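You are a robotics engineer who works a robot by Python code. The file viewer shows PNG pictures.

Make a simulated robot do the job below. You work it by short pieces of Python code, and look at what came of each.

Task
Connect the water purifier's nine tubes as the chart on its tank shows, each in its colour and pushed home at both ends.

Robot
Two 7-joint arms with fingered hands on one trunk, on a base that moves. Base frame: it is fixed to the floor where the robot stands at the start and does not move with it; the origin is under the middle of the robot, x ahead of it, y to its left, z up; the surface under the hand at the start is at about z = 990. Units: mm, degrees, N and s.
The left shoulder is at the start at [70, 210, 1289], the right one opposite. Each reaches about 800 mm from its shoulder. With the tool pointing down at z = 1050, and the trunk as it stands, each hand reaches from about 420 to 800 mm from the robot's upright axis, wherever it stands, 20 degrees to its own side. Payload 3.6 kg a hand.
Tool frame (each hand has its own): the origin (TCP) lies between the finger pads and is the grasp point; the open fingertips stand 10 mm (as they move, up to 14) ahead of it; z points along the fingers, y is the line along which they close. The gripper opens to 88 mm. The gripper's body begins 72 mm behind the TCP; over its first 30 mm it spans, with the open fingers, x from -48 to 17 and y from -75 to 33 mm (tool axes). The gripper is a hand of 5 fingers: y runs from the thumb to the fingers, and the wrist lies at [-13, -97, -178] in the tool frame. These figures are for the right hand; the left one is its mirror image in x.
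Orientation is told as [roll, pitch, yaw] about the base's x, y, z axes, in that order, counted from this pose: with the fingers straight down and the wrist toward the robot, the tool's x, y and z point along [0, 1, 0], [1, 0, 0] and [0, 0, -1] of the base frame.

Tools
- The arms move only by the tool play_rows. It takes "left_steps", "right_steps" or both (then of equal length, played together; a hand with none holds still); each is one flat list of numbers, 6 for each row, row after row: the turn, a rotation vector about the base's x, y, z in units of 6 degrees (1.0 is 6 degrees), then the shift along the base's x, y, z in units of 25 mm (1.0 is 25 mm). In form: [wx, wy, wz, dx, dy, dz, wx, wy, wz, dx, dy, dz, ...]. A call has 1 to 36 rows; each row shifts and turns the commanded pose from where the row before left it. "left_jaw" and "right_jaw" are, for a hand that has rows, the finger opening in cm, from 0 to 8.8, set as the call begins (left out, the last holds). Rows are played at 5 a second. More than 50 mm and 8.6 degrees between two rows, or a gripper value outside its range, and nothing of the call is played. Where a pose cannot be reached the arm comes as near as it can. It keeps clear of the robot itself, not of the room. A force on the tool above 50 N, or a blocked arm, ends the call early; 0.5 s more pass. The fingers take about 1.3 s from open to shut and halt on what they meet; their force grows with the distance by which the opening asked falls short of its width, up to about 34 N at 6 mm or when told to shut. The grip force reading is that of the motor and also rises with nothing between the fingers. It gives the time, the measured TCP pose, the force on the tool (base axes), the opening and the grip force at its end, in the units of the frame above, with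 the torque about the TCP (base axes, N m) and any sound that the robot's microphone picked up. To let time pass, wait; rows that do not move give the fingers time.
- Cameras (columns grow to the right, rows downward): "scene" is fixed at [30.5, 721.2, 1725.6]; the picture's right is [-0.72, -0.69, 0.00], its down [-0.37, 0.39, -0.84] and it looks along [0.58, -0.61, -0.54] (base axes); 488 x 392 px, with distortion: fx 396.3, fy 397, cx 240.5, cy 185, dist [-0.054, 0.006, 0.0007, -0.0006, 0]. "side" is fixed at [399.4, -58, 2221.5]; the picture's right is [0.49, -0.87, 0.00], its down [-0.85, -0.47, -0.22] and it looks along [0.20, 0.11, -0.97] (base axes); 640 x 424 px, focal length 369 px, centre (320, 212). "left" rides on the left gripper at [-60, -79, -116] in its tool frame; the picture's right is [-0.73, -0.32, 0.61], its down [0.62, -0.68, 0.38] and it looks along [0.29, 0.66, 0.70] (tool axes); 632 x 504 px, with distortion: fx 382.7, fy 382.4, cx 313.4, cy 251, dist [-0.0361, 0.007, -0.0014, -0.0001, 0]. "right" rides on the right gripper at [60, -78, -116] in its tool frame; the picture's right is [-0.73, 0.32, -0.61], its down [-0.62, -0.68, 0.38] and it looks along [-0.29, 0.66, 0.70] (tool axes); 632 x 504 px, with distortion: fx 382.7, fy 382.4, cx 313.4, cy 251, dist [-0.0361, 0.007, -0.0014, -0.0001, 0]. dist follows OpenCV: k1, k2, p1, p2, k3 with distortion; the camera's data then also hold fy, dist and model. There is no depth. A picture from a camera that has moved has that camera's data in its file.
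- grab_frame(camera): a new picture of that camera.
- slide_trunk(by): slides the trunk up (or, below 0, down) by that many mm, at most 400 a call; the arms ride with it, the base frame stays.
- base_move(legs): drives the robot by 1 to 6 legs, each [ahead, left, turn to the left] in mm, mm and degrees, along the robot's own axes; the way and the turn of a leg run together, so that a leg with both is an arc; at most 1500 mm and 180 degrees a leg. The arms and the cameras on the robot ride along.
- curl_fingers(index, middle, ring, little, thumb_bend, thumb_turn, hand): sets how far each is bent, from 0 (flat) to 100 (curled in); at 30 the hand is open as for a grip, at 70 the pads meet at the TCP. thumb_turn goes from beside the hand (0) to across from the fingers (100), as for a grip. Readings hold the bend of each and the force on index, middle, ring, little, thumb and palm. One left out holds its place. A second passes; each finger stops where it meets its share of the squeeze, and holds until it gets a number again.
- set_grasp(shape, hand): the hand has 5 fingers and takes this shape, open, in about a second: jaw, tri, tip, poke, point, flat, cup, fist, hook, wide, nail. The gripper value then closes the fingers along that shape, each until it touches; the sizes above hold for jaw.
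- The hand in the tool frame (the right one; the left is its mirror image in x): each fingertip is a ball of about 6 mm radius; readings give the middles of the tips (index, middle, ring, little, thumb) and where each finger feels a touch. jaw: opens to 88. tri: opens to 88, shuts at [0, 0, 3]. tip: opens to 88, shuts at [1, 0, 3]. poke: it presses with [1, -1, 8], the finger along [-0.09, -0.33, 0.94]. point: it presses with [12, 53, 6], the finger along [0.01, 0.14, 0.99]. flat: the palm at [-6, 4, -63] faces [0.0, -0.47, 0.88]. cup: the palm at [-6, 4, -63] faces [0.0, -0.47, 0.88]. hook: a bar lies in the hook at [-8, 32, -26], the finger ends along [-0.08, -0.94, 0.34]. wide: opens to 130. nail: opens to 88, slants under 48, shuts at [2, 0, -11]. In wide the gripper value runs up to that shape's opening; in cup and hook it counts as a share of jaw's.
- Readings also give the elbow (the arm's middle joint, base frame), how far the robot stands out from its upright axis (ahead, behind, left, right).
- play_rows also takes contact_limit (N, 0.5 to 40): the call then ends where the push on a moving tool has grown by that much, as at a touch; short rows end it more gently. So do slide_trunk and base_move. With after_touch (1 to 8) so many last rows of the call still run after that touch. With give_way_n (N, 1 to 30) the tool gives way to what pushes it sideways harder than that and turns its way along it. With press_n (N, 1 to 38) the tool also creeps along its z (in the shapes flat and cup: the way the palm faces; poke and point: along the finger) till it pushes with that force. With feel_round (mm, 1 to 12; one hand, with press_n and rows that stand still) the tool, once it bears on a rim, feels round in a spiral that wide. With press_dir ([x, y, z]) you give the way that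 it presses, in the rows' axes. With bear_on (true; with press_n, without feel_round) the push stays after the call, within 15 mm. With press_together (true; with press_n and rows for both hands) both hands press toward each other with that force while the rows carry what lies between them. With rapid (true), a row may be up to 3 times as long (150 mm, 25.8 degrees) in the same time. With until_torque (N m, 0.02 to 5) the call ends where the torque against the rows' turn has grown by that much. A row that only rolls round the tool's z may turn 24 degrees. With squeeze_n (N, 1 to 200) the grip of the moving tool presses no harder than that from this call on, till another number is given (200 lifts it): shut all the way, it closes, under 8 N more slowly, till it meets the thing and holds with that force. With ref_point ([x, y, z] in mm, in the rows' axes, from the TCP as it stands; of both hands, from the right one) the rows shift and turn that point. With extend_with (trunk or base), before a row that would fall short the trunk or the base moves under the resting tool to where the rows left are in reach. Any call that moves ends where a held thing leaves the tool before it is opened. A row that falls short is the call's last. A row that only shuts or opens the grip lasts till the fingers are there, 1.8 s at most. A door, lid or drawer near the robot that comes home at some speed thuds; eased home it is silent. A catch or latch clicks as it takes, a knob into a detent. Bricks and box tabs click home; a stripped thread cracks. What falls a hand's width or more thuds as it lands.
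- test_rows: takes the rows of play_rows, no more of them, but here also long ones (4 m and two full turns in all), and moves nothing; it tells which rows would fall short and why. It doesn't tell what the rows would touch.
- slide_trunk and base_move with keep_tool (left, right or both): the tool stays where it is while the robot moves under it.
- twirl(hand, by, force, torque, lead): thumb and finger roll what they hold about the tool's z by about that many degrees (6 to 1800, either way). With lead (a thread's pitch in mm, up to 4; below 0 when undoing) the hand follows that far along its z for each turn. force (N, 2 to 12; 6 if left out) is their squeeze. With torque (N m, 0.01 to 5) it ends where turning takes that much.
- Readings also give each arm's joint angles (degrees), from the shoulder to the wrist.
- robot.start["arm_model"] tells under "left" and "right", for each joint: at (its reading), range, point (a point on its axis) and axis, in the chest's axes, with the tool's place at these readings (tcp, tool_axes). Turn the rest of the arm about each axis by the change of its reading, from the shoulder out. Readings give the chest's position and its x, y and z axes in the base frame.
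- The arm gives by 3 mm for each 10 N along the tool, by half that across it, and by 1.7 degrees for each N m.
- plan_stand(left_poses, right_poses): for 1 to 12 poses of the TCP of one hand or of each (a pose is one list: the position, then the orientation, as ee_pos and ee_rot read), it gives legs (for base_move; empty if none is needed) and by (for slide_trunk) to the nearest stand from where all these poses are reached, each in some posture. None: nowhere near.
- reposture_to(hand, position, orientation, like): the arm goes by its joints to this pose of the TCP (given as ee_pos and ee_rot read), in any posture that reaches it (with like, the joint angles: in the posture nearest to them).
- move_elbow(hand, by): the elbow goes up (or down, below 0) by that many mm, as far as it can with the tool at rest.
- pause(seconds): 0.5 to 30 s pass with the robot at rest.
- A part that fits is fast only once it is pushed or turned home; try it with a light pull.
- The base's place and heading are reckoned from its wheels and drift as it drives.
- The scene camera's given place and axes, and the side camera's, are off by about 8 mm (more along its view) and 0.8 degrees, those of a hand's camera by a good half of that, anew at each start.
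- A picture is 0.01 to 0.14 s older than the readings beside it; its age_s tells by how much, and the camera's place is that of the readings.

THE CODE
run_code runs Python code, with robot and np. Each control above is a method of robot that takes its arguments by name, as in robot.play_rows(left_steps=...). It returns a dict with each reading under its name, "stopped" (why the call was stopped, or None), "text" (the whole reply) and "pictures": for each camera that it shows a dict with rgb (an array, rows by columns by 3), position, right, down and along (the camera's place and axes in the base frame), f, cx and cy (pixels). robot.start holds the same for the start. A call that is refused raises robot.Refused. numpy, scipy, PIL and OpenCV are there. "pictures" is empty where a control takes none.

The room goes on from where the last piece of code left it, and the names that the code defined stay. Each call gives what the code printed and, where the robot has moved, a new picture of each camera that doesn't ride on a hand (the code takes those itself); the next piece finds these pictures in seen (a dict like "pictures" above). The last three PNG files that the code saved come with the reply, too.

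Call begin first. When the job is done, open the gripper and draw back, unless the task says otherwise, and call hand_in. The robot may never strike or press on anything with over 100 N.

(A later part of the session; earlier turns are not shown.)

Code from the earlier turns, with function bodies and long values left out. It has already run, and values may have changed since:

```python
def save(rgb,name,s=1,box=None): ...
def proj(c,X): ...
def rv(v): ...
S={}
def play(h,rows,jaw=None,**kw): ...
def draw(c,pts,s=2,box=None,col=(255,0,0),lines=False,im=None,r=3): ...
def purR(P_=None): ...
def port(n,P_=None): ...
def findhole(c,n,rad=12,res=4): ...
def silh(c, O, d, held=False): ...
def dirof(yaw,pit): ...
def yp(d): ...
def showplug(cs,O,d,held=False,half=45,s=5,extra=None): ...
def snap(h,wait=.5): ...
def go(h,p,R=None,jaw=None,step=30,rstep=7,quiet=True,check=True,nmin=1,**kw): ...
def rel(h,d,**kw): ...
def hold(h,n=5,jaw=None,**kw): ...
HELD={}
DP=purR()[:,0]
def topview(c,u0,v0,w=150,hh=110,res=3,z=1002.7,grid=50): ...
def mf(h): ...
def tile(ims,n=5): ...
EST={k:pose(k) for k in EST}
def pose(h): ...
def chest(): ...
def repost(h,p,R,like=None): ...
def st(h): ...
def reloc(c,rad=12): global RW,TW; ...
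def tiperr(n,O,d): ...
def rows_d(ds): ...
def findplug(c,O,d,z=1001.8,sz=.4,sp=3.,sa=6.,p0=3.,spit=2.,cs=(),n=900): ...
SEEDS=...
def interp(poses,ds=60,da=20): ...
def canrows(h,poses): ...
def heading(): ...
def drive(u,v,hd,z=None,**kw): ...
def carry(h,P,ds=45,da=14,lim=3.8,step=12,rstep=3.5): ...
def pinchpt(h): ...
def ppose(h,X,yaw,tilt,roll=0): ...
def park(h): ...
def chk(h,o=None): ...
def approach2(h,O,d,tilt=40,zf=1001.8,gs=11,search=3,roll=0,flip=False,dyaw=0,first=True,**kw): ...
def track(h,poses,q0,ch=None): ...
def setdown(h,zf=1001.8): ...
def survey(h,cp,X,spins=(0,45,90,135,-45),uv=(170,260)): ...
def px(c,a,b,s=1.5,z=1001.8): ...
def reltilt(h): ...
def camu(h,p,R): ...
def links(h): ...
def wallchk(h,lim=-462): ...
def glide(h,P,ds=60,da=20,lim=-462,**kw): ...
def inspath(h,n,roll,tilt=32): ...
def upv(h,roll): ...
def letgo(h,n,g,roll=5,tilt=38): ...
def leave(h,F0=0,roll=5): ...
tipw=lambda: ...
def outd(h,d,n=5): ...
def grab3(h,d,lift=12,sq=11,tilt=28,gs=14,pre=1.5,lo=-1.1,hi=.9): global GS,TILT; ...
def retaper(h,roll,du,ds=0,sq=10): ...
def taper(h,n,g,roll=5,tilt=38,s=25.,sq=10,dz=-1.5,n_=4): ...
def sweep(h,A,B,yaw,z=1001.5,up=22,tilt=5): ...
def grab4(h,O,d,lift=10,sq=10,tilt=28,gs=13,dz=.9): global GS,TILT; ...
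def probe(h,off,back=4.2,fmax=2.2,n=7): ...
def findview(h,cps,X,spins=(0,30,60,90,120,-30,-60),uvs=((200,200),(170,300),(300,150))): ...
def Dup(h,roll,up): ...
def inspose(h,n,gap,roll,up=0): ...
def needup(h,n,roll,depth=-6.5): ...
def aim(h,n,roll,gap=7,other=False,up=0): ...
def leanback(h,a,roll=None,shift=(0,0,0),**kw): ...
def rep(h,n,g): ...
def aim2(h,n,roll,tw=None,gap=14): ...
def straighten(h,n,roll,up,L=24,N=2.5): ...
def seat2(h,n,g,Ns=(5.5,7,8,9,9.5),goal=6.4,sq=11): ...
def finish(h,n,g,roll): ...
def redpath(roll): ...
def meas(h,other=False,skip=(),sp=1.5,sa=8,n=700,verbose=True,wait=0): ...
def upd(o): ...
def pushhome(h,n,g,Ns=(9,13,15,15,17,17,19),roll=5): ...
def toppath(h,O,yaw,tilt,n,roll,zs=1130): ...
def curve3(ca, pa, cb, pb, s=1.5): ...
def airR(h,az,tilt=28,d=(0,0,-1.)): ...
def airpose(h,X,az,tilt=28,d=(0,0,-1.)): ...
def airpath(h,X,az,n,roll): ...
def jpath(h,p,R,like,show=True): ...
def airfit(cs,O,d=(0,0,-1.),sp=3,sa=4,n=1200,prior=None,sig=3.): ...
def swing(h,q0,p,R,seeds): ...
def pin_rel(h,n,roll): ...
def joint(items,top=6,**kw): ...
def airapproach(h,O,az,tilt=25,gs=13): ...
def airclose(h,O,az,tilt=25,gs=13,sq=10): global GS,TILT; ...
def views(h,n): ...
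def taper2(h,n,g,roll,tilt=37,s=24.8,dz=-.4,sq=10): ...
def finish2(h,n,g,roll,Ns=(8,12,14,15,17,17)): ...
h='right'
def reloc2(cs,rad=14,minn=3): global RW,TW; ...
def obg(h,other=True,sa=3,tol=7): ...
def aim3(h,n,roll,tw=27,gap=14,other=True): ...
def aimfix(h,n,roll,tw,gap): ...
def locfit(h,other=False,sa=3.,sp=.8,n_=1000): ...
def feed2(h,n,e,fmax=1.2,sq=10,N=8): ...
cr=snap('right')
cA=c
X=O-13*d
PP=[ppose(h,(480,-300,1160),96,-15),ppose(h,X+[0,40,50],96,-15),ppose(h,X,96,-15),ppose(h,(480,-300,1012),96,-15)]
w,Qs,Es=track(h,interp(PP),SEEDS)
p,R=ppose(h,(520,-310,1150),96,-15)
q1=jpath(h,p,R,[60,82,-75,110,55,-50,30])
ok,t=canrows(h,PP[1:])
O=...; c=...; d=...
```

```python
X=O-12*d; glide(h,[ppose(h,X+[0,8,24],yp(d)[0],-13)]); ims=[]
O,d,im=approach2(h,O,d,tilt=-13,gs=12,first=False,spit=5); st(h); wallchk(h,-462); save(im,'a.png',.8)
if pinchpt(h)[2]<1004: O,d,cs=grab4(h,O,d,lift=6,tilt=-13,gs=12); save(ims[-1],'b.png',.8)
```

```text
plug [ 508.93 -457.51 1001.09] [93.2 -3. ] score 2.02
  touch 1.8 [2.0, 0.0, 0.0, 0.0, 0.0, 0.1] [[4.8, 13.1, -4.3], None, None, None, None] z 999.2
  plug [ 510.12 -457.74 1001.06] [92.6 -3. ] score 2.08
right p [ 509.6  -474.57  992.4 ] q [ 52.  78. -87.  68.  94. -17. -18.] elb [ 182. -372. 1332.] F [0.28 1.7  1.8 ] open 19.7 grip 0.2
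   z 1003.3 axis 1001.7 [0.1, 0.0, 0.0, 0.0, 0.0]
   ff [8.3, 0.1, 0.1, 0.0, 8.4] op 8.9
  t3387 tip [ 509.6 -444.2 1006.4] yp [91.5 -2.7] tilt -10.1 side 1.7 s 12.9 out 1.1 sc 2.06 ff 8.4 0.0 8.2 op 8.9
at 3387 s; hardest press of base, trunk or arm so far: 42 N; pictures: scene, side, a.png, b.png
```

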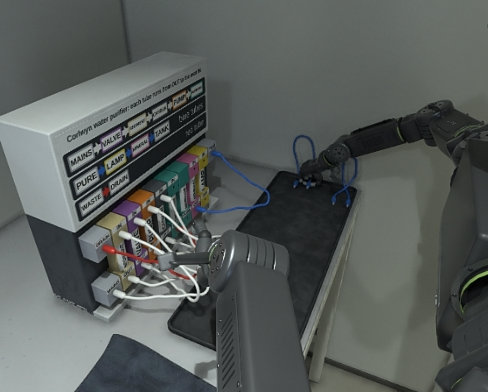

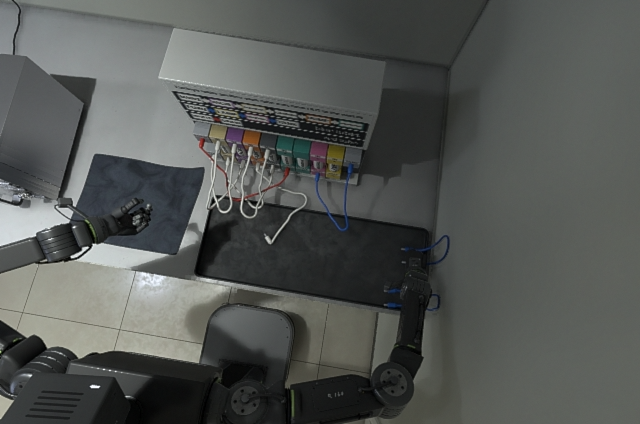

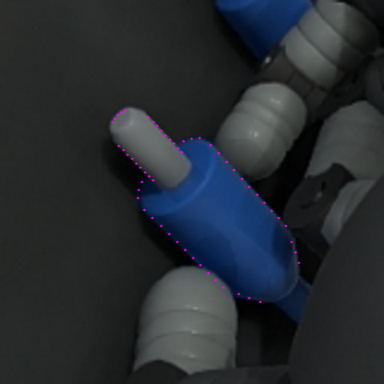

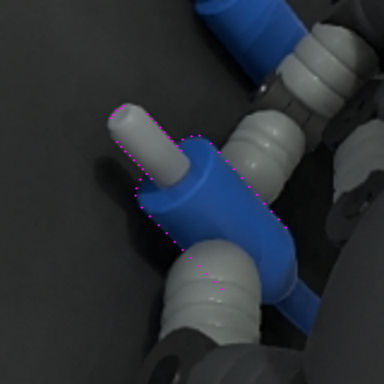

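```python
ims=[]; P=[ppose(h,(500,-400,1009),94,-10),ppose(h,(480,-300,1009),92,-5),ppose(h,(465,-220,1009),88,0)]
ok,t=canrows(h,P); print(ok,t)
if ok:
    O,d,cs=carry(h,P,ds=45,da=18,lim=4.5,step=8); st(h); setdown(h); rel(h,[0,-10,40],step=15); c=snap(h); save(c['rgb'],'a.png',1.4)
    save(tile(ims,6),'b.png',.4)
```

```text
True every row is in reach
  t3389 tip [ 502.7 -409.5 1009.1] yp [91.6 -1.2] tilt -10.3 side 2.1 s 12.9 out 1.0 sc 2.06 ff 8.6 0.0 8.4 op 8.9
  t3390 tip [ 498.6 -374.6 1011.7] yp [90.7  1.5] tilt -11.4 side 3.1 s 12.7 out 0.4 sc 2.03 ff 8.6 0.1 8.5 op 8.9
  t3392 tip [ 489.7 -340.3 1009.4] yp [90.4  3.6] tilt -11.9 side 3.1 s 12.7 out 0.3 sc 2.13 ff 8.6 0.1 8.6 op 8.8
  t3394 tip [ 487.2 -307.6 1011.4] yp [88.8  5.6] tilt -12.4 side 3.8 s 12.5 out 0.6 sc 2.06 ff 8.7 0.1 8.8 op 8.8
  t3395 tip [ 477.9 -274.6 1012.6] yp [88.   7.1] tilt -12.3 side 4.1 s 12.5 out 0.5 sc 2.07 ff 8.7 0.0 8.6 op 8.8
  t3397 tip [ 472.7 -235.8 1014.2] yp [87.4 10.5] tilt -13.0 side 2.4 s 12.1 out 0.7 sc 2.08 ff 8.6 0.0 8.4 op 8.0
  t3399 tip [ 462.5 -193.1 1013.2] yp [87.5 12.5] tilt -12.4 side 0.6 s 13.3 out 0.7 sc 2.09 ff 8.4 0.1 8.2 op 8.0
right p [ 463.39 -220.3   997.7 ] q [ 44.  80. -83. 115.  22. -39.  72.] elb [ 165. -377. 1333.] F [-0.51 -0.24  0.4 ] open 8.0 grip 10.1
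at 3405 s; hardest press of base, trunk or arm so far: 42 N; pictures: scene, side, a.png, b.png
```

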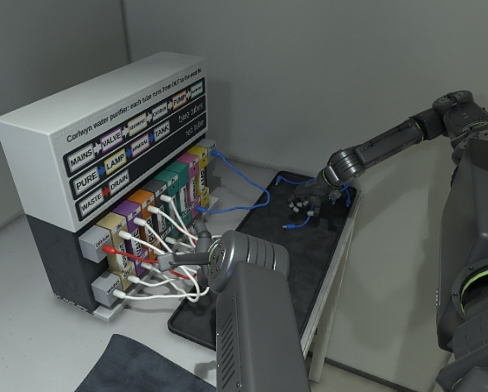

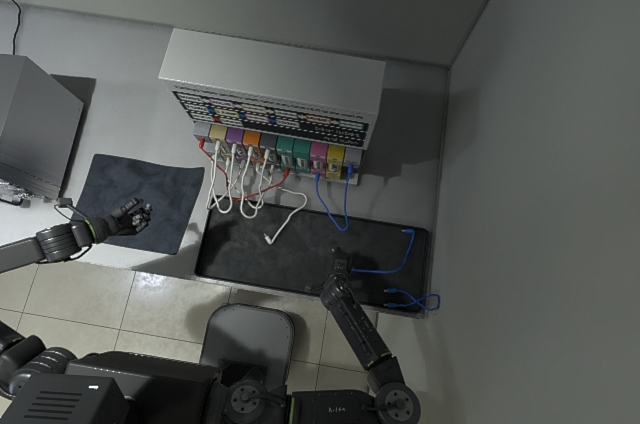

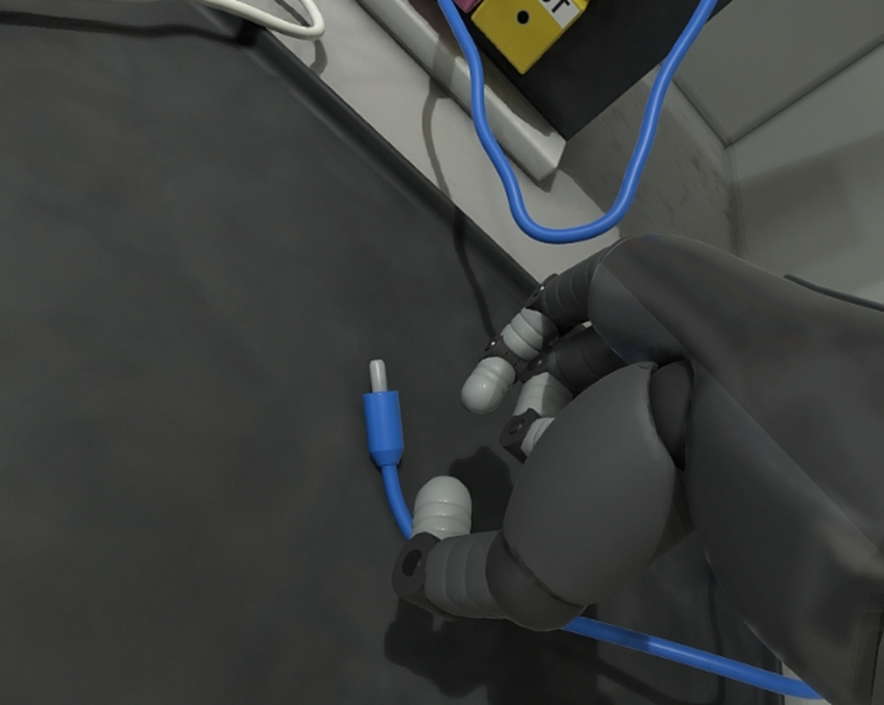

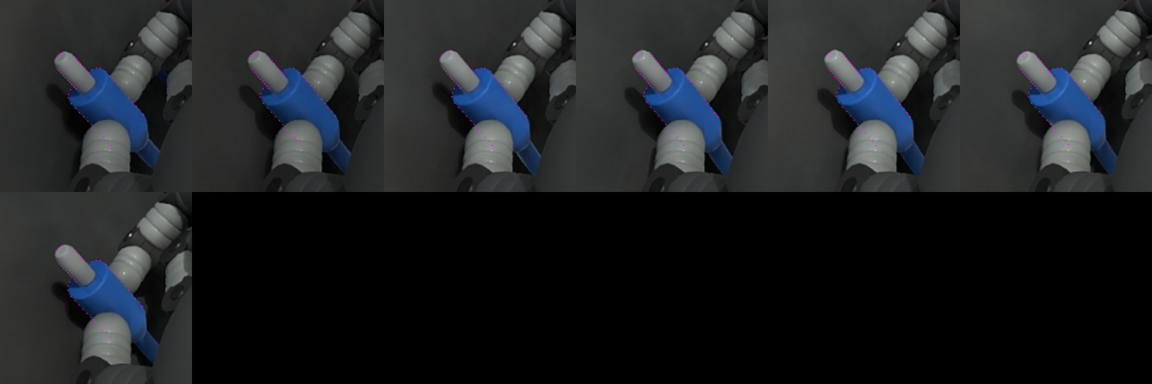

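```python
O,d=px(c,(382,393),(386,465),s=1.4); O,d,sb=findplug(c,O,d); n='B6'; roll=9; yaw=yp(d)[0]
PB=[ppose(h,O-13*d+[0,0,30],yaw,28),ppose(h,O-13*d,yaw,28),ppose(h,(500,-160,1040),yaw*.6,28),ppose(h,(570,-90,1075),5,30,roll),ppose(h,(670,-80,1072),-1.4,32,roll)]
ok,t=canrows(h,PB+inspath(h,n,roll,32)); print(ok,t)
if ok:
    hold(h,3,jaw=2.0,squeeze_n=20); ims=[]; O,d,im=approach2(h,O,d,tilt=28,gs=13,search=2); st(h); save(im,'a.png',.7)
    if pinchpt(h)[2]<1004: O,d,cs=grab4(h,O,d,tilt=28); save(ims[-1],'b.png',.7)
```

```text
px [ 510.1 -225.6 1001.8] 29
  plug [ 508.75 -224.94 1002.16] [35.9  4.1] score 1.85
False right hand would fall short: row 12, 13 (row 12: the arm would meet the robot's body; short by 20.0 mm and 4.0 degrees; another posture of the arm reaches the last pose; with extend_with the robot looks for a place from which the rows are in reach)
at 3405 s; hardest press of base, trunk or arm so far: 42 N; pictures: scene, side
```

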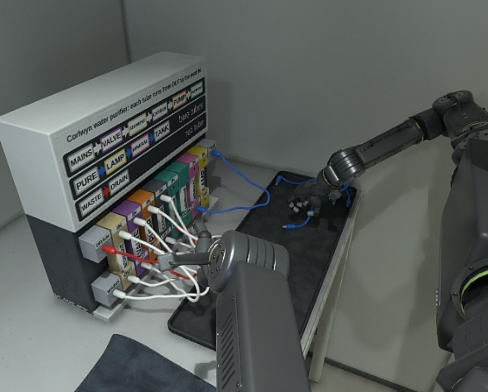

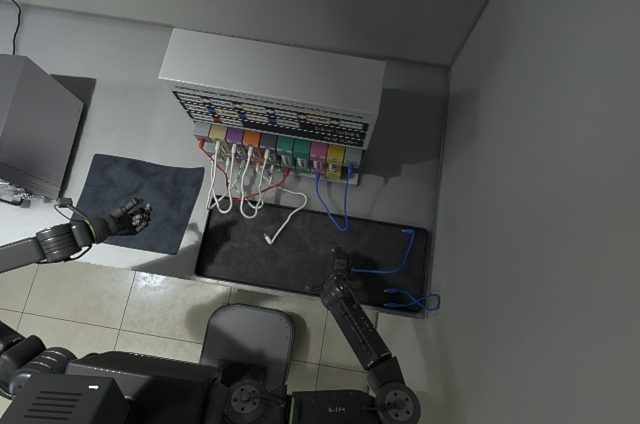

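```python
P0=ppose(h,(500,-240,1150),yaw,28)
w,Qs,Es=track(h,interp([P0]+PB+inspath(h,n,roll,32)),np.vstack([S[h+'_joint angles'],SEEDS]))
for i in [0]+list(np.argsort(-w)[:6]): print(round(w[i]),np.round(Qs[0,i]),np.round(Qs[3,i]),np.round(Qs[7,i]),np.round(Qs[-2,i]))
st(h)
for PBx in ([ppose(h,O-13*d+[0,0,30],yaw,28),ppose(h,O-13*d,yaw,28)],
   PB[:2]+[ppose(h,(530,-150,1045),25,28),ppose(h,(590,-90,1075),5,30,roll),PB[-1]],
   PB[:2]+[ppose(h,(520,-160,1045),30,28,15),ppose(h,(590,-90,1075),10,30,20),PB[-1]]):
    print(canrows(h,PBx))
```

```text
-33 [ 52.  87. -72. 129.  29. -62. 124.] [ 36.  73. -78. 112.   5. -54. 140.] [  85.   43. -114.  105.   44.  -80.  171.] [  77.   17. -105.   52.   49.  -72.  157.]
-11 [ -0.  81. -16. 129.  29. -66. 117.] [ -2.  62. -30. 112.   6. -56. 118.] [ 13. -22.   8. 107. -45. -80.  80.] [ 45. -13.   8.  52. -47. -72. 109.]
-33 [ 64.  87. -84. 129.  29. -62. 125.] [ 44.  73. -87. 112.   4. -54. 143.] [  85.   43. -114.  105.   44.  -80.  171.] [  77.   17. -105.   52.   49.  -72.  157.]
-33 [ 66.  87. -87. 129.  29. -62. 125.] [ 46.  74. -89. 112.   4. -54. 144.] [  85.   43. -114.  105.   44.  -80.  171.] [  77.   17. -105.   52.   49.  -72.  157.]
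-33 [ 52.  87. -72. 129.  29. -62. 124.] [ 36.  73. -78. 112.   5. -54. 140.] [  85.   43. -114.  105.   44.  -80.  171.] [  77.   17. -105.   52.   49.  -72.  157.]
-33 [  88.   87. -109.  129.   29.  -61.  126.] [  57.   73. -102.  112.    4.  -54.  148.] [  85.   43. -114.  105.   44.  -80.  171.] [  77.   17. -105.   52.   49.  -72.  157.]
-33 [ 15.  85. -34. 129.  29. -64. 121.] [  7.  67. -42. 112.   5. -55. 126.] [  85.   43. -114.  105.   44.  -80.  171.] [  77.   17. -105.   52.   49.  -72.  157.]
right p [ 464.74 -230.   1059.3 ] q [ 49.  86. -79. 122.  35. -43.  63.] elb [ 147. -382. 1365.] F [-0.28  0.42  0.  ] open 24.4 grip 0.1
(True, 'every row is in reach')
(False, 'right hand would fall short: row 14 (row 14: joint 6, 7 at its end (1 is at the shoulder); short by 19.0 mm and 5.0 degrees; another posture of the arm reaches the last pose; with extend_with the robot looks for a place from which the rows are in reach)')
(True, 'every row is in reach')
at 3405 s; hardest press of base, trunk or arm so far: 42 N; pictures: scene, side
```

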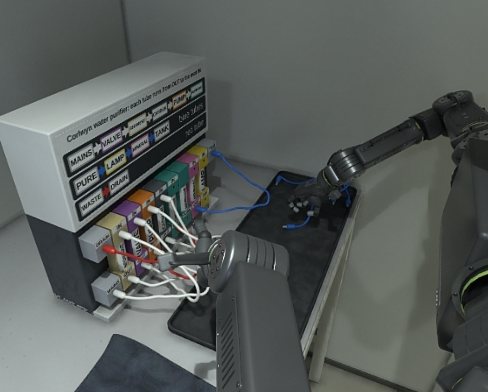

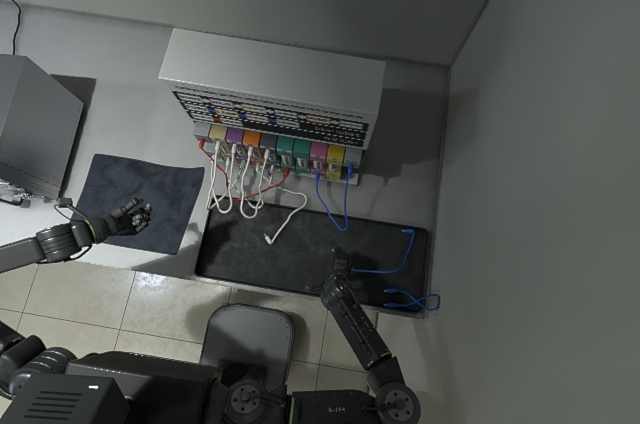

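```python
kw=dict(vs=range(130,400,40),zs=(1300,1400),hs=(-25,-15,-5,5))
PB6=PB[:2]+[ppose(h,(520,-160,1045),30,28,15),ppose(h,(590,-90,1075),10,30,20),PB[-1]]+inspath(h,'B6',9,32)
Pb3=[ppose(h,(420,-380,1080),96,-8),ppose(h,(410,-422,1002),96,-8),ppose(h,(450,-260,1010),90,0)]
PB8=[ppose(h,(470,-260,1002),60,28),ppose(h,(520,-140,1100),30,28,15),ppose(h,(620,-160,1100),5,30,20)]+inspath(h,'B8',20,32)
print(joint([(h,PB6),(h,Pb3),(h,PB8)],top=8,**kw))
```

```text
[(13, (40, 330, 1300, -5), [13, 22, 15]), (12, (40, 210, 1300, -15), [12, 38, 16]), (11, (40, 290, 1300, -5), [11, 38, 13]), (10, (40, 250, 1300, -5), [10, 24, 14]), (9, (40, 290, 1400, 5), [9, 27, 25]), (9, (40, 170, 1300, -15), [9, 35, 15]), (8, (40, 250, 1400, -5), [8, 33, 21]), (8, (40, 210, 1300, -5), [8, 23, 12])]
at 3405 s; hardest press of base, trunk or arm so far: 42 N; pictures: none, as the robot has not moved
```

```python
go(h,*ppose(h,(500,-170,1250),60,25,15),step=30); st(h)
drive(40,210,-15,1300,contact_limit=15)
p,R=findview('right',[(500,-170,1250),(480,-170,1270),(460,-150,1280)],(740,-120,1120),uvs=((200,200),(250,150),(300,150)))
glide('right',[(p,R)]); cr=snap('right'); reloc(cr); st('right'); st('left')
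w,Qs,Es=track(h,interp([ppose(h,(500,-240,1130),yaw,28)]+PB6),np.vstack([S[h+'_joint angles'],SEEDS]))
for i in [0]+list(np.argsort(-w)[:4]): print(round(w[i]),np.round(Qs[0,i]),np.round(Qs[3,i]),np.round(Qs[7,i]),np.round(Qs[-2,i]))
print(canrows(h,[ppose(h,(500,-240,1130),yaw,28)]+PB6))
```

```text
right p [ 499.47 -168.24 1239.3 ] q [ 66.  83. -59. 124.  75. -70.  84.] elb [ 168. -381. 1381.] F [-0.17 -0.79  0.4 ] open 24.4 grip 0.1
chest [  39.06  206.87 1302.4 ] heading -15.1
view (500, -170, 1250) (200, 200) 0 [ 607. -189. 1143.]
reloc 5 [ 0.5   1.44  0.38  0.01 -0.01  0.11] res 0.03 chest [  40.56  207.53 1302.6 ]
right p [ 606.92 -189.68 1140.9 ] q [ 62.  56. -59.  90.  73. -36.  42.] elb [ 158. -289. 1225.] F [ 0.08 -0.67 -0.3 ] open 24.4 grip 0.0
left p [ 536.64  206.71 1241.1 ] q [ 115.   71. -110.  136. -105.   38.   30.] elb [ 346.  633. 1347.] F [-0.03  0.22  0.  ] open 32.3 grip 0.1
8 [ 69.  71. -71. 113.  47. -63.  98.] [ 58.  67. -80. 107.  28. -50. 111.] [ 88.  38. -98.  96.  56. -73. 146.] [  87.   -0. -111.   35.   64.  -65.  138.]
12 [  94.   72. -100.  113. -131.   57.  -76.] [  74.   66. -100.  107. -152.   47.  -61.] [  95.   36. -109.   96. -120.   68.  -31.] [  88.   -1. -117.   35. -110.   64.  -42.]
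12 [  99.   71. -106.  113. -131.   55.  -74.] [  76.   66. -103.  107. -152.   47.  -60.] [  96.   36. -109.   96. -120.   67.  -31.] [  88.   -1. -117.   35. -110.   64.  -42.]
12 [ 101.   71. -109.  113. -131.   55.  -74.] [  77.   66. -104.  107. -152.   46.  -59.] [  96.   36. -110.   96. -119.   67.  -31.] [  88.   -1. -117.   35. -110.   64.  -42.]
12 [ 102.   71. -110.  113. -131.   55.  -74.] [  77.   66. -104.  107. -152.   46.  -59.] [  96.   36. -110.   96. -119.   67.  -30.] [  88.   -1. -117.   35. -110.   64.  -42.]
(True, 'every row is in reach')
at 3419 s; hardest press of base, trunk or arm so far: 42 N; pictures: scene, side
```

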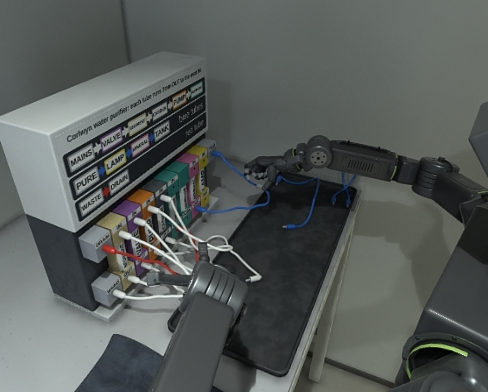

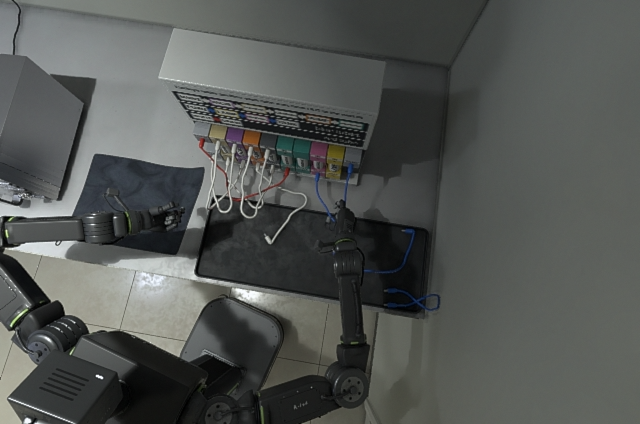

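```python
glide(h,[ppose(h,(490,-240,1130),yaw,28)]); hold(h,3,jaw=2.0,squeeze_n=20); ims=[]
O,d,im=approach2(h,O,d,tilt=29,gs=13,search=2.5); st(h); save(im,'a.png',.7)
if pinchpt(h)[2]<1004: O,d,cs=grab4(h,O,d,tilt=29); save(ims[-1],'b.png',.7)
```

```text
plug [ 506.93 -223.88 1002.19] [36.8  4.6] score 1.72
  plug [ 506.84 -222.93 1002.54] [37.4  5.5] score 1.73
  touch 2.5 [0.1, 1.9, 0.1, 0.0, 0.5, 0.1] [None, [-6.8, 0.0, -20.4], None, None, [-2.3, -17.4, -5.2]] z 1000.4
  plug [ 506.57 -221.29 1002.2 ] [39.5  4.1] score 1.80
right p [ 498.9  -229.05  992.3 ] q [ 46.  66. -66. 107.  29. -51. 105.] elb [  93. -302. 1205.] F [-0.46 -1.32  4.4 ] open 20.3 grip 0.0
   z 1002.9 axis 1001.3 [0.0, 1.1, 0.0, 0.1, 0.0]
   ff [9.7, 0.0, 0.0, 0.0, 9.5] op 8.1
  t3440 tip [ 512.7 -212.5 1020.5] yp [42.5 14.2] tilt 14.5 side -4.8 s 12.4 out -2.0 sc 2.05 ff 10.1 0.1 10.1 op 8.1
at 3440 s; hardest press of base, trunk or arm so far: 42 N; pictures: scene, side, a.png, b.png
```

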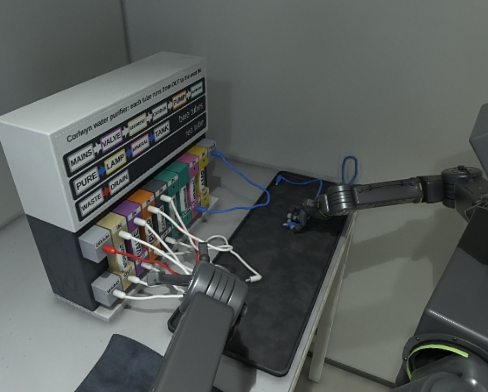

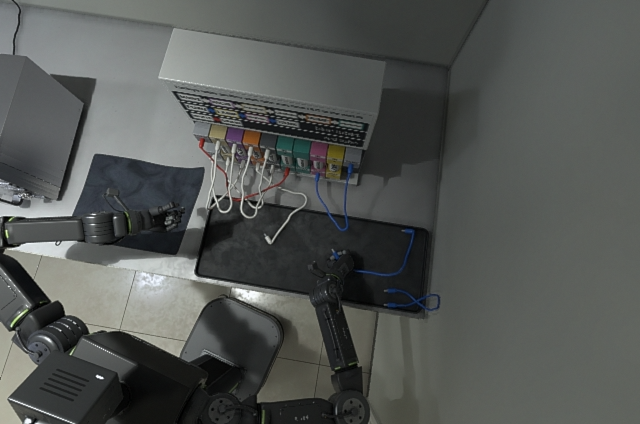

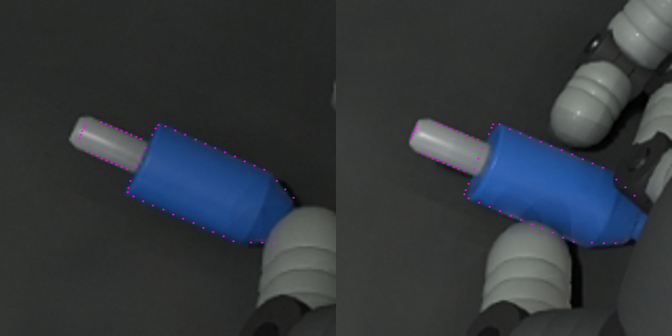

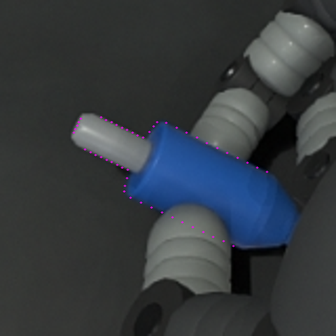

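```python
ims=[]; P=[ppose(h,(510,-160,1025),30,28,10),ppose(h,(585,-95,1040),10,29,15),ppose(h,(665,-80,1058),-1.4,30,9)]
ok,t=canrows(h,P+inspath(h,n,roll,30)); print(ok,t)
if ok:
    O,d,cs=carry(h,P,ds=45,da=18,lim=4,step=9); st(h)
    save(tile(ims,6),'a.png',.45); save(cs[0]['rgb'],'b.png',1.4)
```

```text
True every row is in reach
  t3442 tip [ 519.9 -177.7 1028.4] yp [37.6 14.6] tilt 14.2 side -4.9 s 12.3 out -1.8 sc 1.98 ff 10.3 0.0 10.0 op 8.1
  t3444 tip [ 530.1 -146.7 1034. ] yp [32.1 15.2] tilt 13.5 side -4.5 s 12.2 out -1.7 sc 2.02 ff 10.1 0.0 9.9 op 8.1
  t3445 tip [ 554.7 -126.7 1040.8] yp [25.1 16.5] tilt 12.8 side -4.8 s 12.2 out -1.7 sc 2.06 ff 10.2 0.0 10.0 op 8.1
  t3446 tip [ 581.4 -108.5 1045.8] yp [18.  17.3] tilt 12.5 side -5.2 s 12.3 out -2.2 sc 2.08 ff 10.2 0.0 10.0 op 8.1
  t3448 tip [ 607.4  -88.  1050.4] yp [10.8 17.1] tilt 12.3 side -5.1 s 12.2 out -2.1 sc 1.98 ff 10.2 0.1 10.0 op 8.1
  t3450 tip [ 647.1  -85.6 1060.9] yp [ 5.9 20.9] tilt 9.1 side -5.5 s 11.6 out -0.9 sc 1.86 ff 10.1 0.0 10.0 op 8.1
  t3453 tip [ 686.7  -80.7 1069.7] yp [-4.4 24.2] tilt 5.8 side -1.1 s 11.9 out -0.2 sc 1.47 ff 10.2 0.0 9.9 op 8.0
right p [ 666.91  -79.64 1048.5 ] q [ 85.  18. -98.  70.  49. -81. 149.] elb [ 322. -157. 1269.] F [-0.92  0.11  0.5 ] open 8.0 grip 9.5
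at 3453 s; hardest press of base, trunk or arm so far: 42 N; pictures: scene, side, a.png, b.png
```

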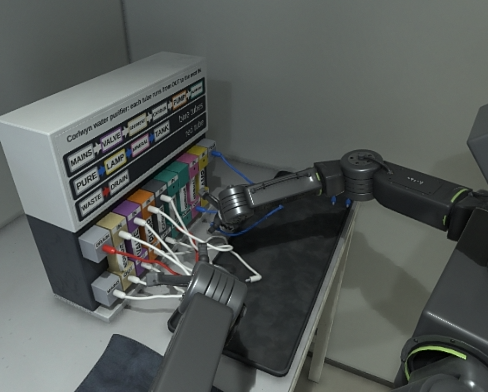

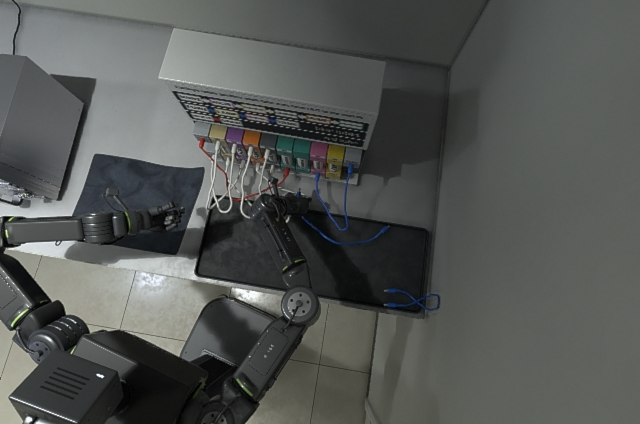

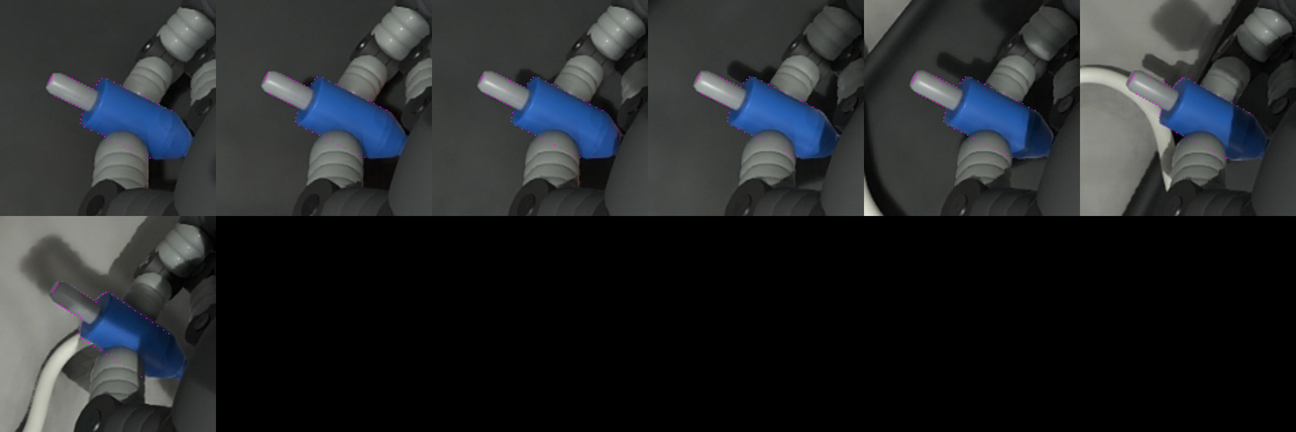

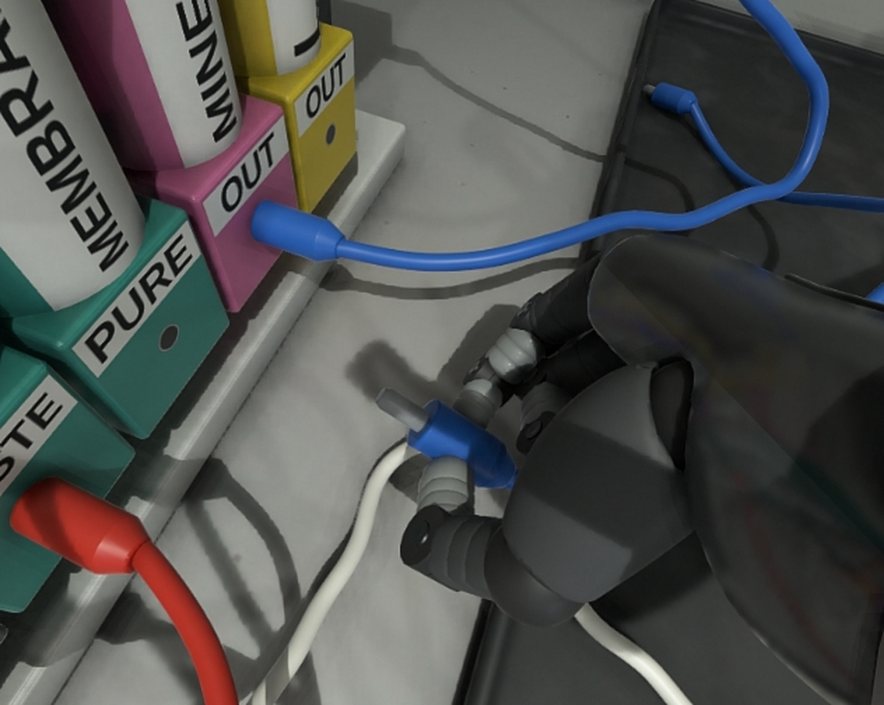

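```python
def aim4(h,n,roll,tw=30,other=False,dz=.4):
    a=[]
    for g_,stp in ((34,6),(18,4)):
        up=max(0,tw-reltilt(h)); p,R=inspose(h,n,g_,roll,up); go(h,p,R,step=stp,rstep=2,contact_limit=3); O,d,cs=locfit(h,other=other,sa=5,sp=1.,n_=1500)
    a.append(showplug(cs,O,d,True,extra=port(n)[None])); e=tiperr(n,O,d); Rp=purR(); assert np.hypot(e[1],e[2])<5
    play(h,rows_d([Rp@np.array([-e[0]-7,-e[1],-e[2]+dz])/6]*6)+[[0]*6]*2); print(np.round(mf(h),1)); E=[]
    for k in range(3): O,d,cs=locfit(h,other=other,sa=4,sp=.8,n_=1500); E.append(tiperr(n,O,d))
    a.append(showplug(cs,O,d,True,extra=port(n)[None])); save(np.hstack(a),'a.png',.9 if not other else .6)
    U=upv(h,roll); up=np.degrees(np.arcsin(d@U)); print('up %.1f side %.1f cam %.0f'%(up,np.degrees(np.arcsin(d@np.cross(U,DP))),camu(h,*EST[h])))
    return np.mean(E,0)-[0,0,dz],up
e,up=aim4(h,n,roll,tw=30); st(h)
```

```text
loc tilt 4.4 side 0.2 sc 1.43 tip [-34.25  -0.7    0.12]
  loc tilt 5.3 side -8.8 sc 1.42 tip [-18.69   4.2    1.83]
[-0.1  0.  -0.2]
  loc tilt 4.3 side -9.8 sc 1.60 tip [-6.99  2.45 -0.39]
  loc tilt 4.0 side -10.1 sc 1.63 tip [-7.03  2.55  0.02]
  loc tilt 3.9 side -10.0 sc 1.62 tip [-7.05  2.63  0.21]
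up 25.7 side 9.9 cam -30
right p [ 726.75  -80.06 1037.1 ] q [  84.    3. -104.   39.   57.  -69.  138.] elb [ 352.  -79. 1263.] F [ 1.17 -0.3  -0.4 ] open 6.9 grip 9.7
at 3464 s; hardest press of base, trunk or arm so far: 42 N; pictures: scene, side, a.png
```

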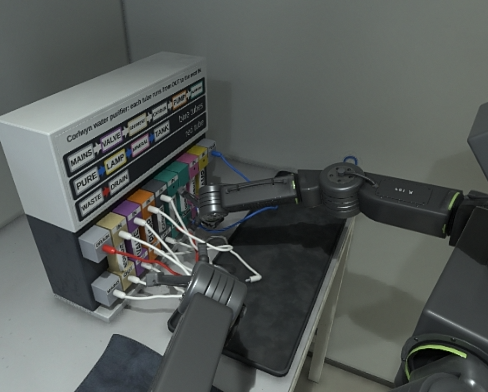

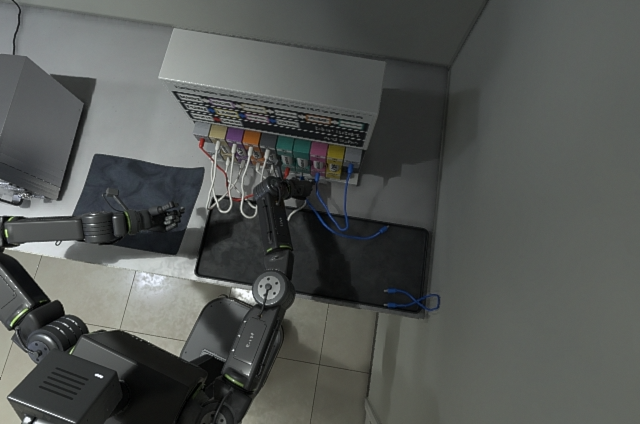

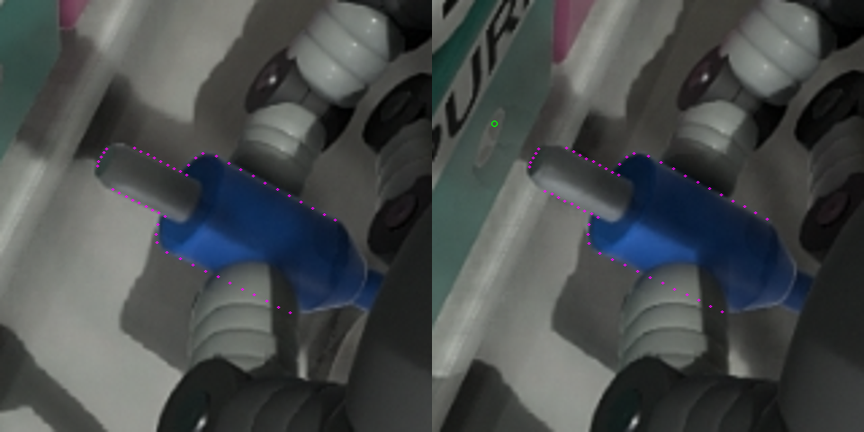

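```python
up=max(0,30-reltilt(h)); p,R=inspose(h,n,12,roll,up); R0=EST[h][1]
print(canrows(h,[(p,R)])); go(h,p,R,step=2,rstep=1.5,contact_limit=3); O,d,cs=locfit(h,sa=4,sp=.8,n_=1500); c=cs[0]; st(h)
print(findhole(c,n,12), proj(c,port(n)))
u=np.round(proj(c,port(n))[0]).astype(int); box=(u[0]-30,u[1]-40,u[0]+90,u[1]+50); print(box)
th=np.linspace(0,2*np.pi,24,endpoint=False); Rp=purR(); ring=port(n)+4.4*(np.cos(th)[:,None]*Rp[:,1]+np.sin(th)[:,None]*Rp[:,2])
im=draw(c,silh(c,O,d,True)[0],8,box,(255,0,255),r=1); im=draw(c,ring,8,box,(0,255,0),im=im,r=1); save(im,'a.png')
```

```text
(True, 'every row is in reach')
  loc tilt 1.8 side -11.5 sc 1.65 tip [-12.56  -0.59   2.57]
right p [ 720.54  -78.73 1037.9 ] q [  84.   -0. -101.   32.   60.  -73.  139.] elb [ 352.  -63. 1265.] F [-0.34  0.54  0.2 ] open 6.8 grip 9.9
None [[236.7  286.06]]
(np.int64(207), np.int64(246), np.int64(327), np.int64(336))
at 3466 s; hardest press of base, trunk or arm so far: 42 N; pictures: scene, side, a.png
```

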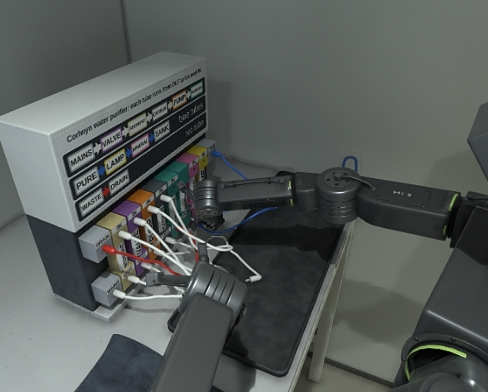

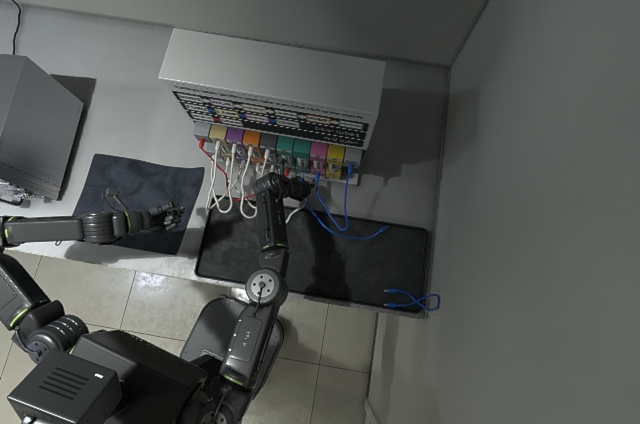

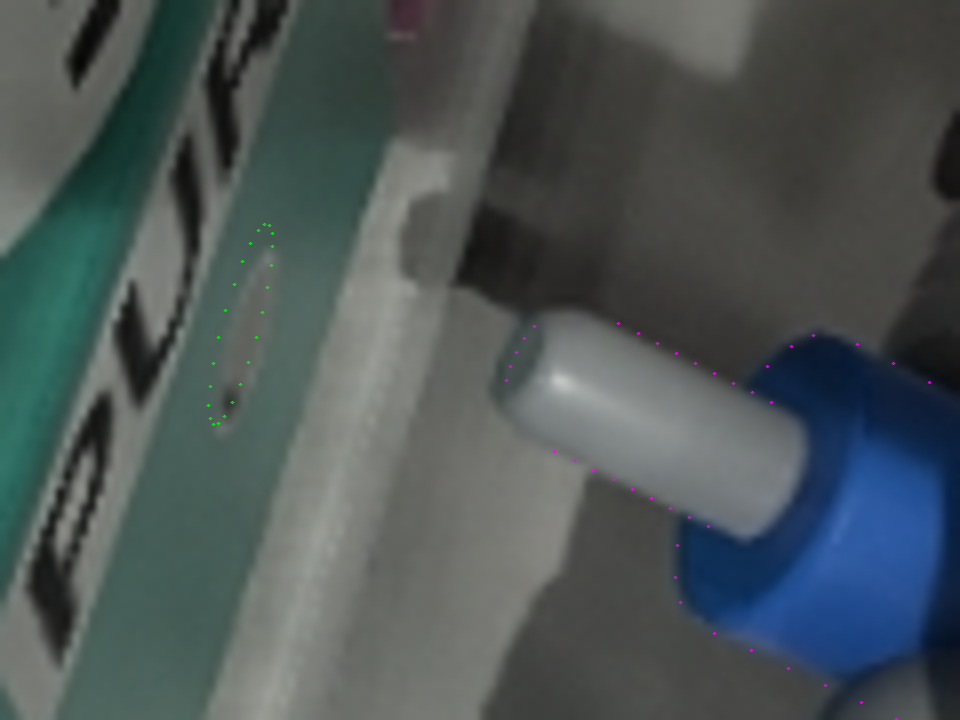

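```python
E=[]; H0=HELD[h]
for k in range(3): HELD[h]=H0; O,d,cs=locfit(h,sa=5,sp=1.,n_=1800); E.append(tiperr(n,O,d)); hold(h,1)
e=np.mean(E,0)-[0,.7,-.35+.3]; print(e); up=np.degrees(np.arcsin(d@upv(h,roll))); print(up)
play(h,rows_d([purR()@np.array([-e[0]-7,-e[1],-e[2]])/3]*3)+[[0]*6]*2)
adv=feed2(h,n,np.array([-7,0,0]),N=9); O,d,cs=locfit(h,sa=5,sp=1.,n_=1500); save(cs[0]['rgb'],'b.png',4,box=(200,230,400,380))
```

```text
loc tilt 0.7 side -12.0 sc 1.68 tip [-12.77  -0.65   2.5 ]
  loc tilt 0.6 side -11.9 sc 1.71 tip [-12.85  -0.67   2.57]
  loc tilt 2.0 side -11.9 sc 1.69 tip [-12.56  -0.51   2.86]
[-12.72  -1.31   2.69]
27.94108537761813
   adv -2.0 [0.2 0.1 0.3]
   adv -1.0 [0.2 0.1 0.3]
   adv 0.0 [-0.6  0.   0.1]
   adv 1.0 [-0.  -0.1  0.3]
   adv 2.0 [-0.  -0.1  0.3]
   adv 3.0 [-0.3  0.1  0.2]
   adv 4.0 [-0.3 -0.4 -0. ]
   adv 5.0 [-0.2 -0.5  0.1]
   adv 6.0 [-0.2 -0.3  0.4]
  loc tilt -4.6 side -9.3 sc 1.80 tip [-5.26 -0.31  0.25]
at 3483 s; hardest press of base, trunk or arm so far: 42 N; pictures: scene, side, b.png
```

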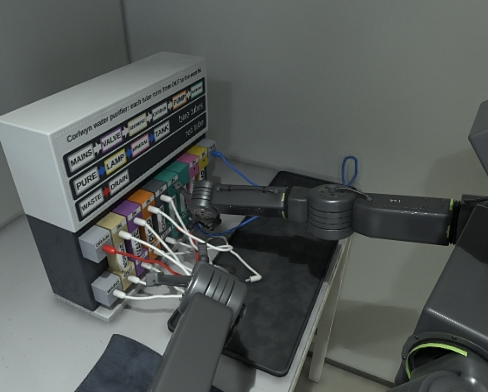

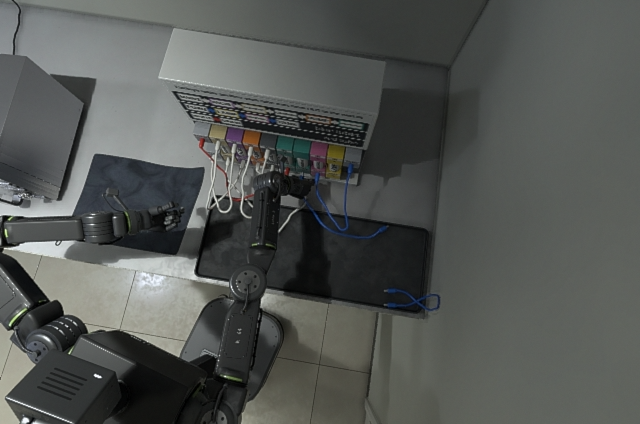

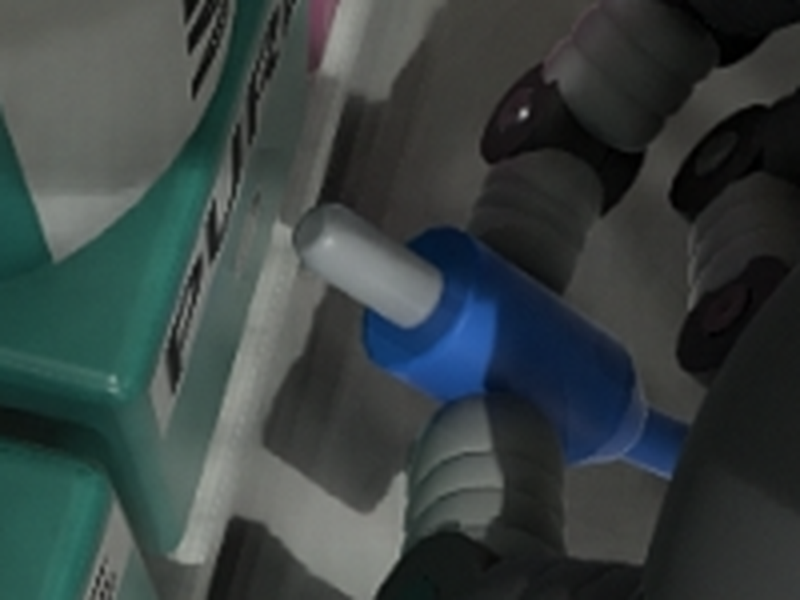

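```python
st(h); print(S['text'][-600:] if 'text' in S else ''); print(chest()[0],heading())
p,R=inspose(h,n,-6,roll,20); q0=S[h+'_joint angles']
for ch in [(40,207,1300,-15),(70,207,1300,-15),(40,207,1300,-5),(40,250,1300,-5),(70,250,1300,-8),(40,290,1300,-5),(40,290,1300,5),(40,250,1250,-5)]:
    w,Q,E=track(h,[EST[h],(p,R)]+inspath(h,n,roll,32)[1:],q0,(np.array(ch[:3],float),rv([0,0,ch[3]]))); print(ch,np.round(w),np.round(Q[1,0]))
```

```text
right p [ 728.9   -77.85 1034.3 ] q [ 79. -10. -84.  12.  46. -70. 129.] elb [ 351.  -11. 1253.] F [-1.01 -0.17 -0.5 ] open 6.1 grip 10.2
 9.8, 0.0]
right_fingertips: [[5.9, 8.1, -9.2], [-7.0, -1.6, -49.3], [-20.9, -3.7, -54.7], [-31.0, -4.4, -58.8], [1.3, -12.4, -10.8]]
right_touch: [[4.3, 5.1, -10.5], -, -, -, [1.3, -9.0, -10.9]]
right_joint angles: [79.4, -9.9, -83.8, 12.0, 46.4, -69.5, 128.8]
right_elbow: [331.2, 99.5, 1253.0]
trunk travel left (down, up): [-840.0, 100.0]
robot x, y, heading: [-41.4, 201.5, 4.1]
stands out: [754.0, 267.0, 560.0, 271.0]
chest position: [-35.2, 204.9, 1304.6]
chest axes: [[0.9972, 0.075, -0.0031], [-0.075, 0.9972, -0.0012], [0.003, 0.0015, 1.0]]
hardest press of base, trunk or arm so far: 42 N
[  40.42  209.27 1304.6 ] -15.024648970519365
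(40, 207, 1300, -15) [-50.] [ 82. -14. -89.   3.  58. -75. 113.]
(70, 207, 1300, -15) [-91.] [  83.  -13. -111.    4.   81.  -78.  113.]
(40, 207, 1300, -5) [-6.] [  86.    3. -113.   17.   83.  -78.  120.]
(40, 250, 1300, -5) [-9.] [  86.    9. -109.   21.   79.  -77.  118.]
(70, 250, 1300, -8) [5.] [  90.   11. -117.   34.   84.  -76.  125.]
(40, 290, 1300, -5) [-12.] [  84.    7. -106.    9.   78.  -74.  108.]
(40, 290, 1300, 5) [6.] [  92.   34. -116.   43.   81.  -75.  125.]
(40, 250, 1250, -5) [-3.] [  90.    4. -116.   11.   88.  -79.  111.]
at 3483 s; hardest press of base, trunk or arm so far: 42 N; pictures: none, as the robot has not moved
```

```python
EST[h]=pose(h); snap(h,0); rel(h,[-35,0,0],step=6); st(h)
o=upd(robot.base_move(legs=[[0,0,9]],keep_tool='right')); print(o['stopped'])
cp,cR=chest(); dl=rv([0,0,-heading()])@np.array([42-cp[0],300-cp[1],0])
o=upd(robot.base_move(legs=[[float(dl[0]),float(dl[1]),0]],keep_tool='right')); print(o['stopped'])
o=upd(robot.base_move(legs=[[0,0,float(5-heading())]],keep_tool='right')); print(o['stopped'])
for k in EST: EST[k]=pose(k); st(k)
print(chest()[0],heading()); chk(h); cr=snap(h); reloc2([cr],minn=2); O,d,cs=locfit(h,sa=6,sp=1.,n_=1500); save(cs[0]['rgb'],'b.png',1.4)
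```

```text
right p [ 693.72  -78.44 1034.5 ] q [ 80.   8. -92.  50.  49. -80. 146.] elb [ 336. -108. 1251.] F [0.38 0.18 0.5 ] open 6.2 grip 10.6
None
None
None
left p [ 507.47  470.74 1239.6 ] q [ 115.   71. -110.  136. -106.   38.   30.] elb [ 178.  805. 1352.] F [-0.2  -0.57 -0.4 ] open 32.3 grip 0.1
right p [ 697.52  -76.06 1034.9 ] q [  84.   53. -100.   77.   54.  -77.  152.] elb [ 350. -115. 1281.] F [-0.45  1.75 -0.3 ] open 6.1 grip 9.5
[  42.34  299.63 1306.6 ] 5.294196777471733
reloc2 [['B6', 'B8']] [-0.52  1.22 -0.11 -0.    0.01  0.18 -0.   -0.   -0.  ] res 0.01
  loc tilt -9.6 side -9.7 sc 1.69 tip [-37.95   0.78   3.26]
at 3498 s; hardest press of base, trunk or arm so far: 42 N; pictures: scene, side, b.png
```

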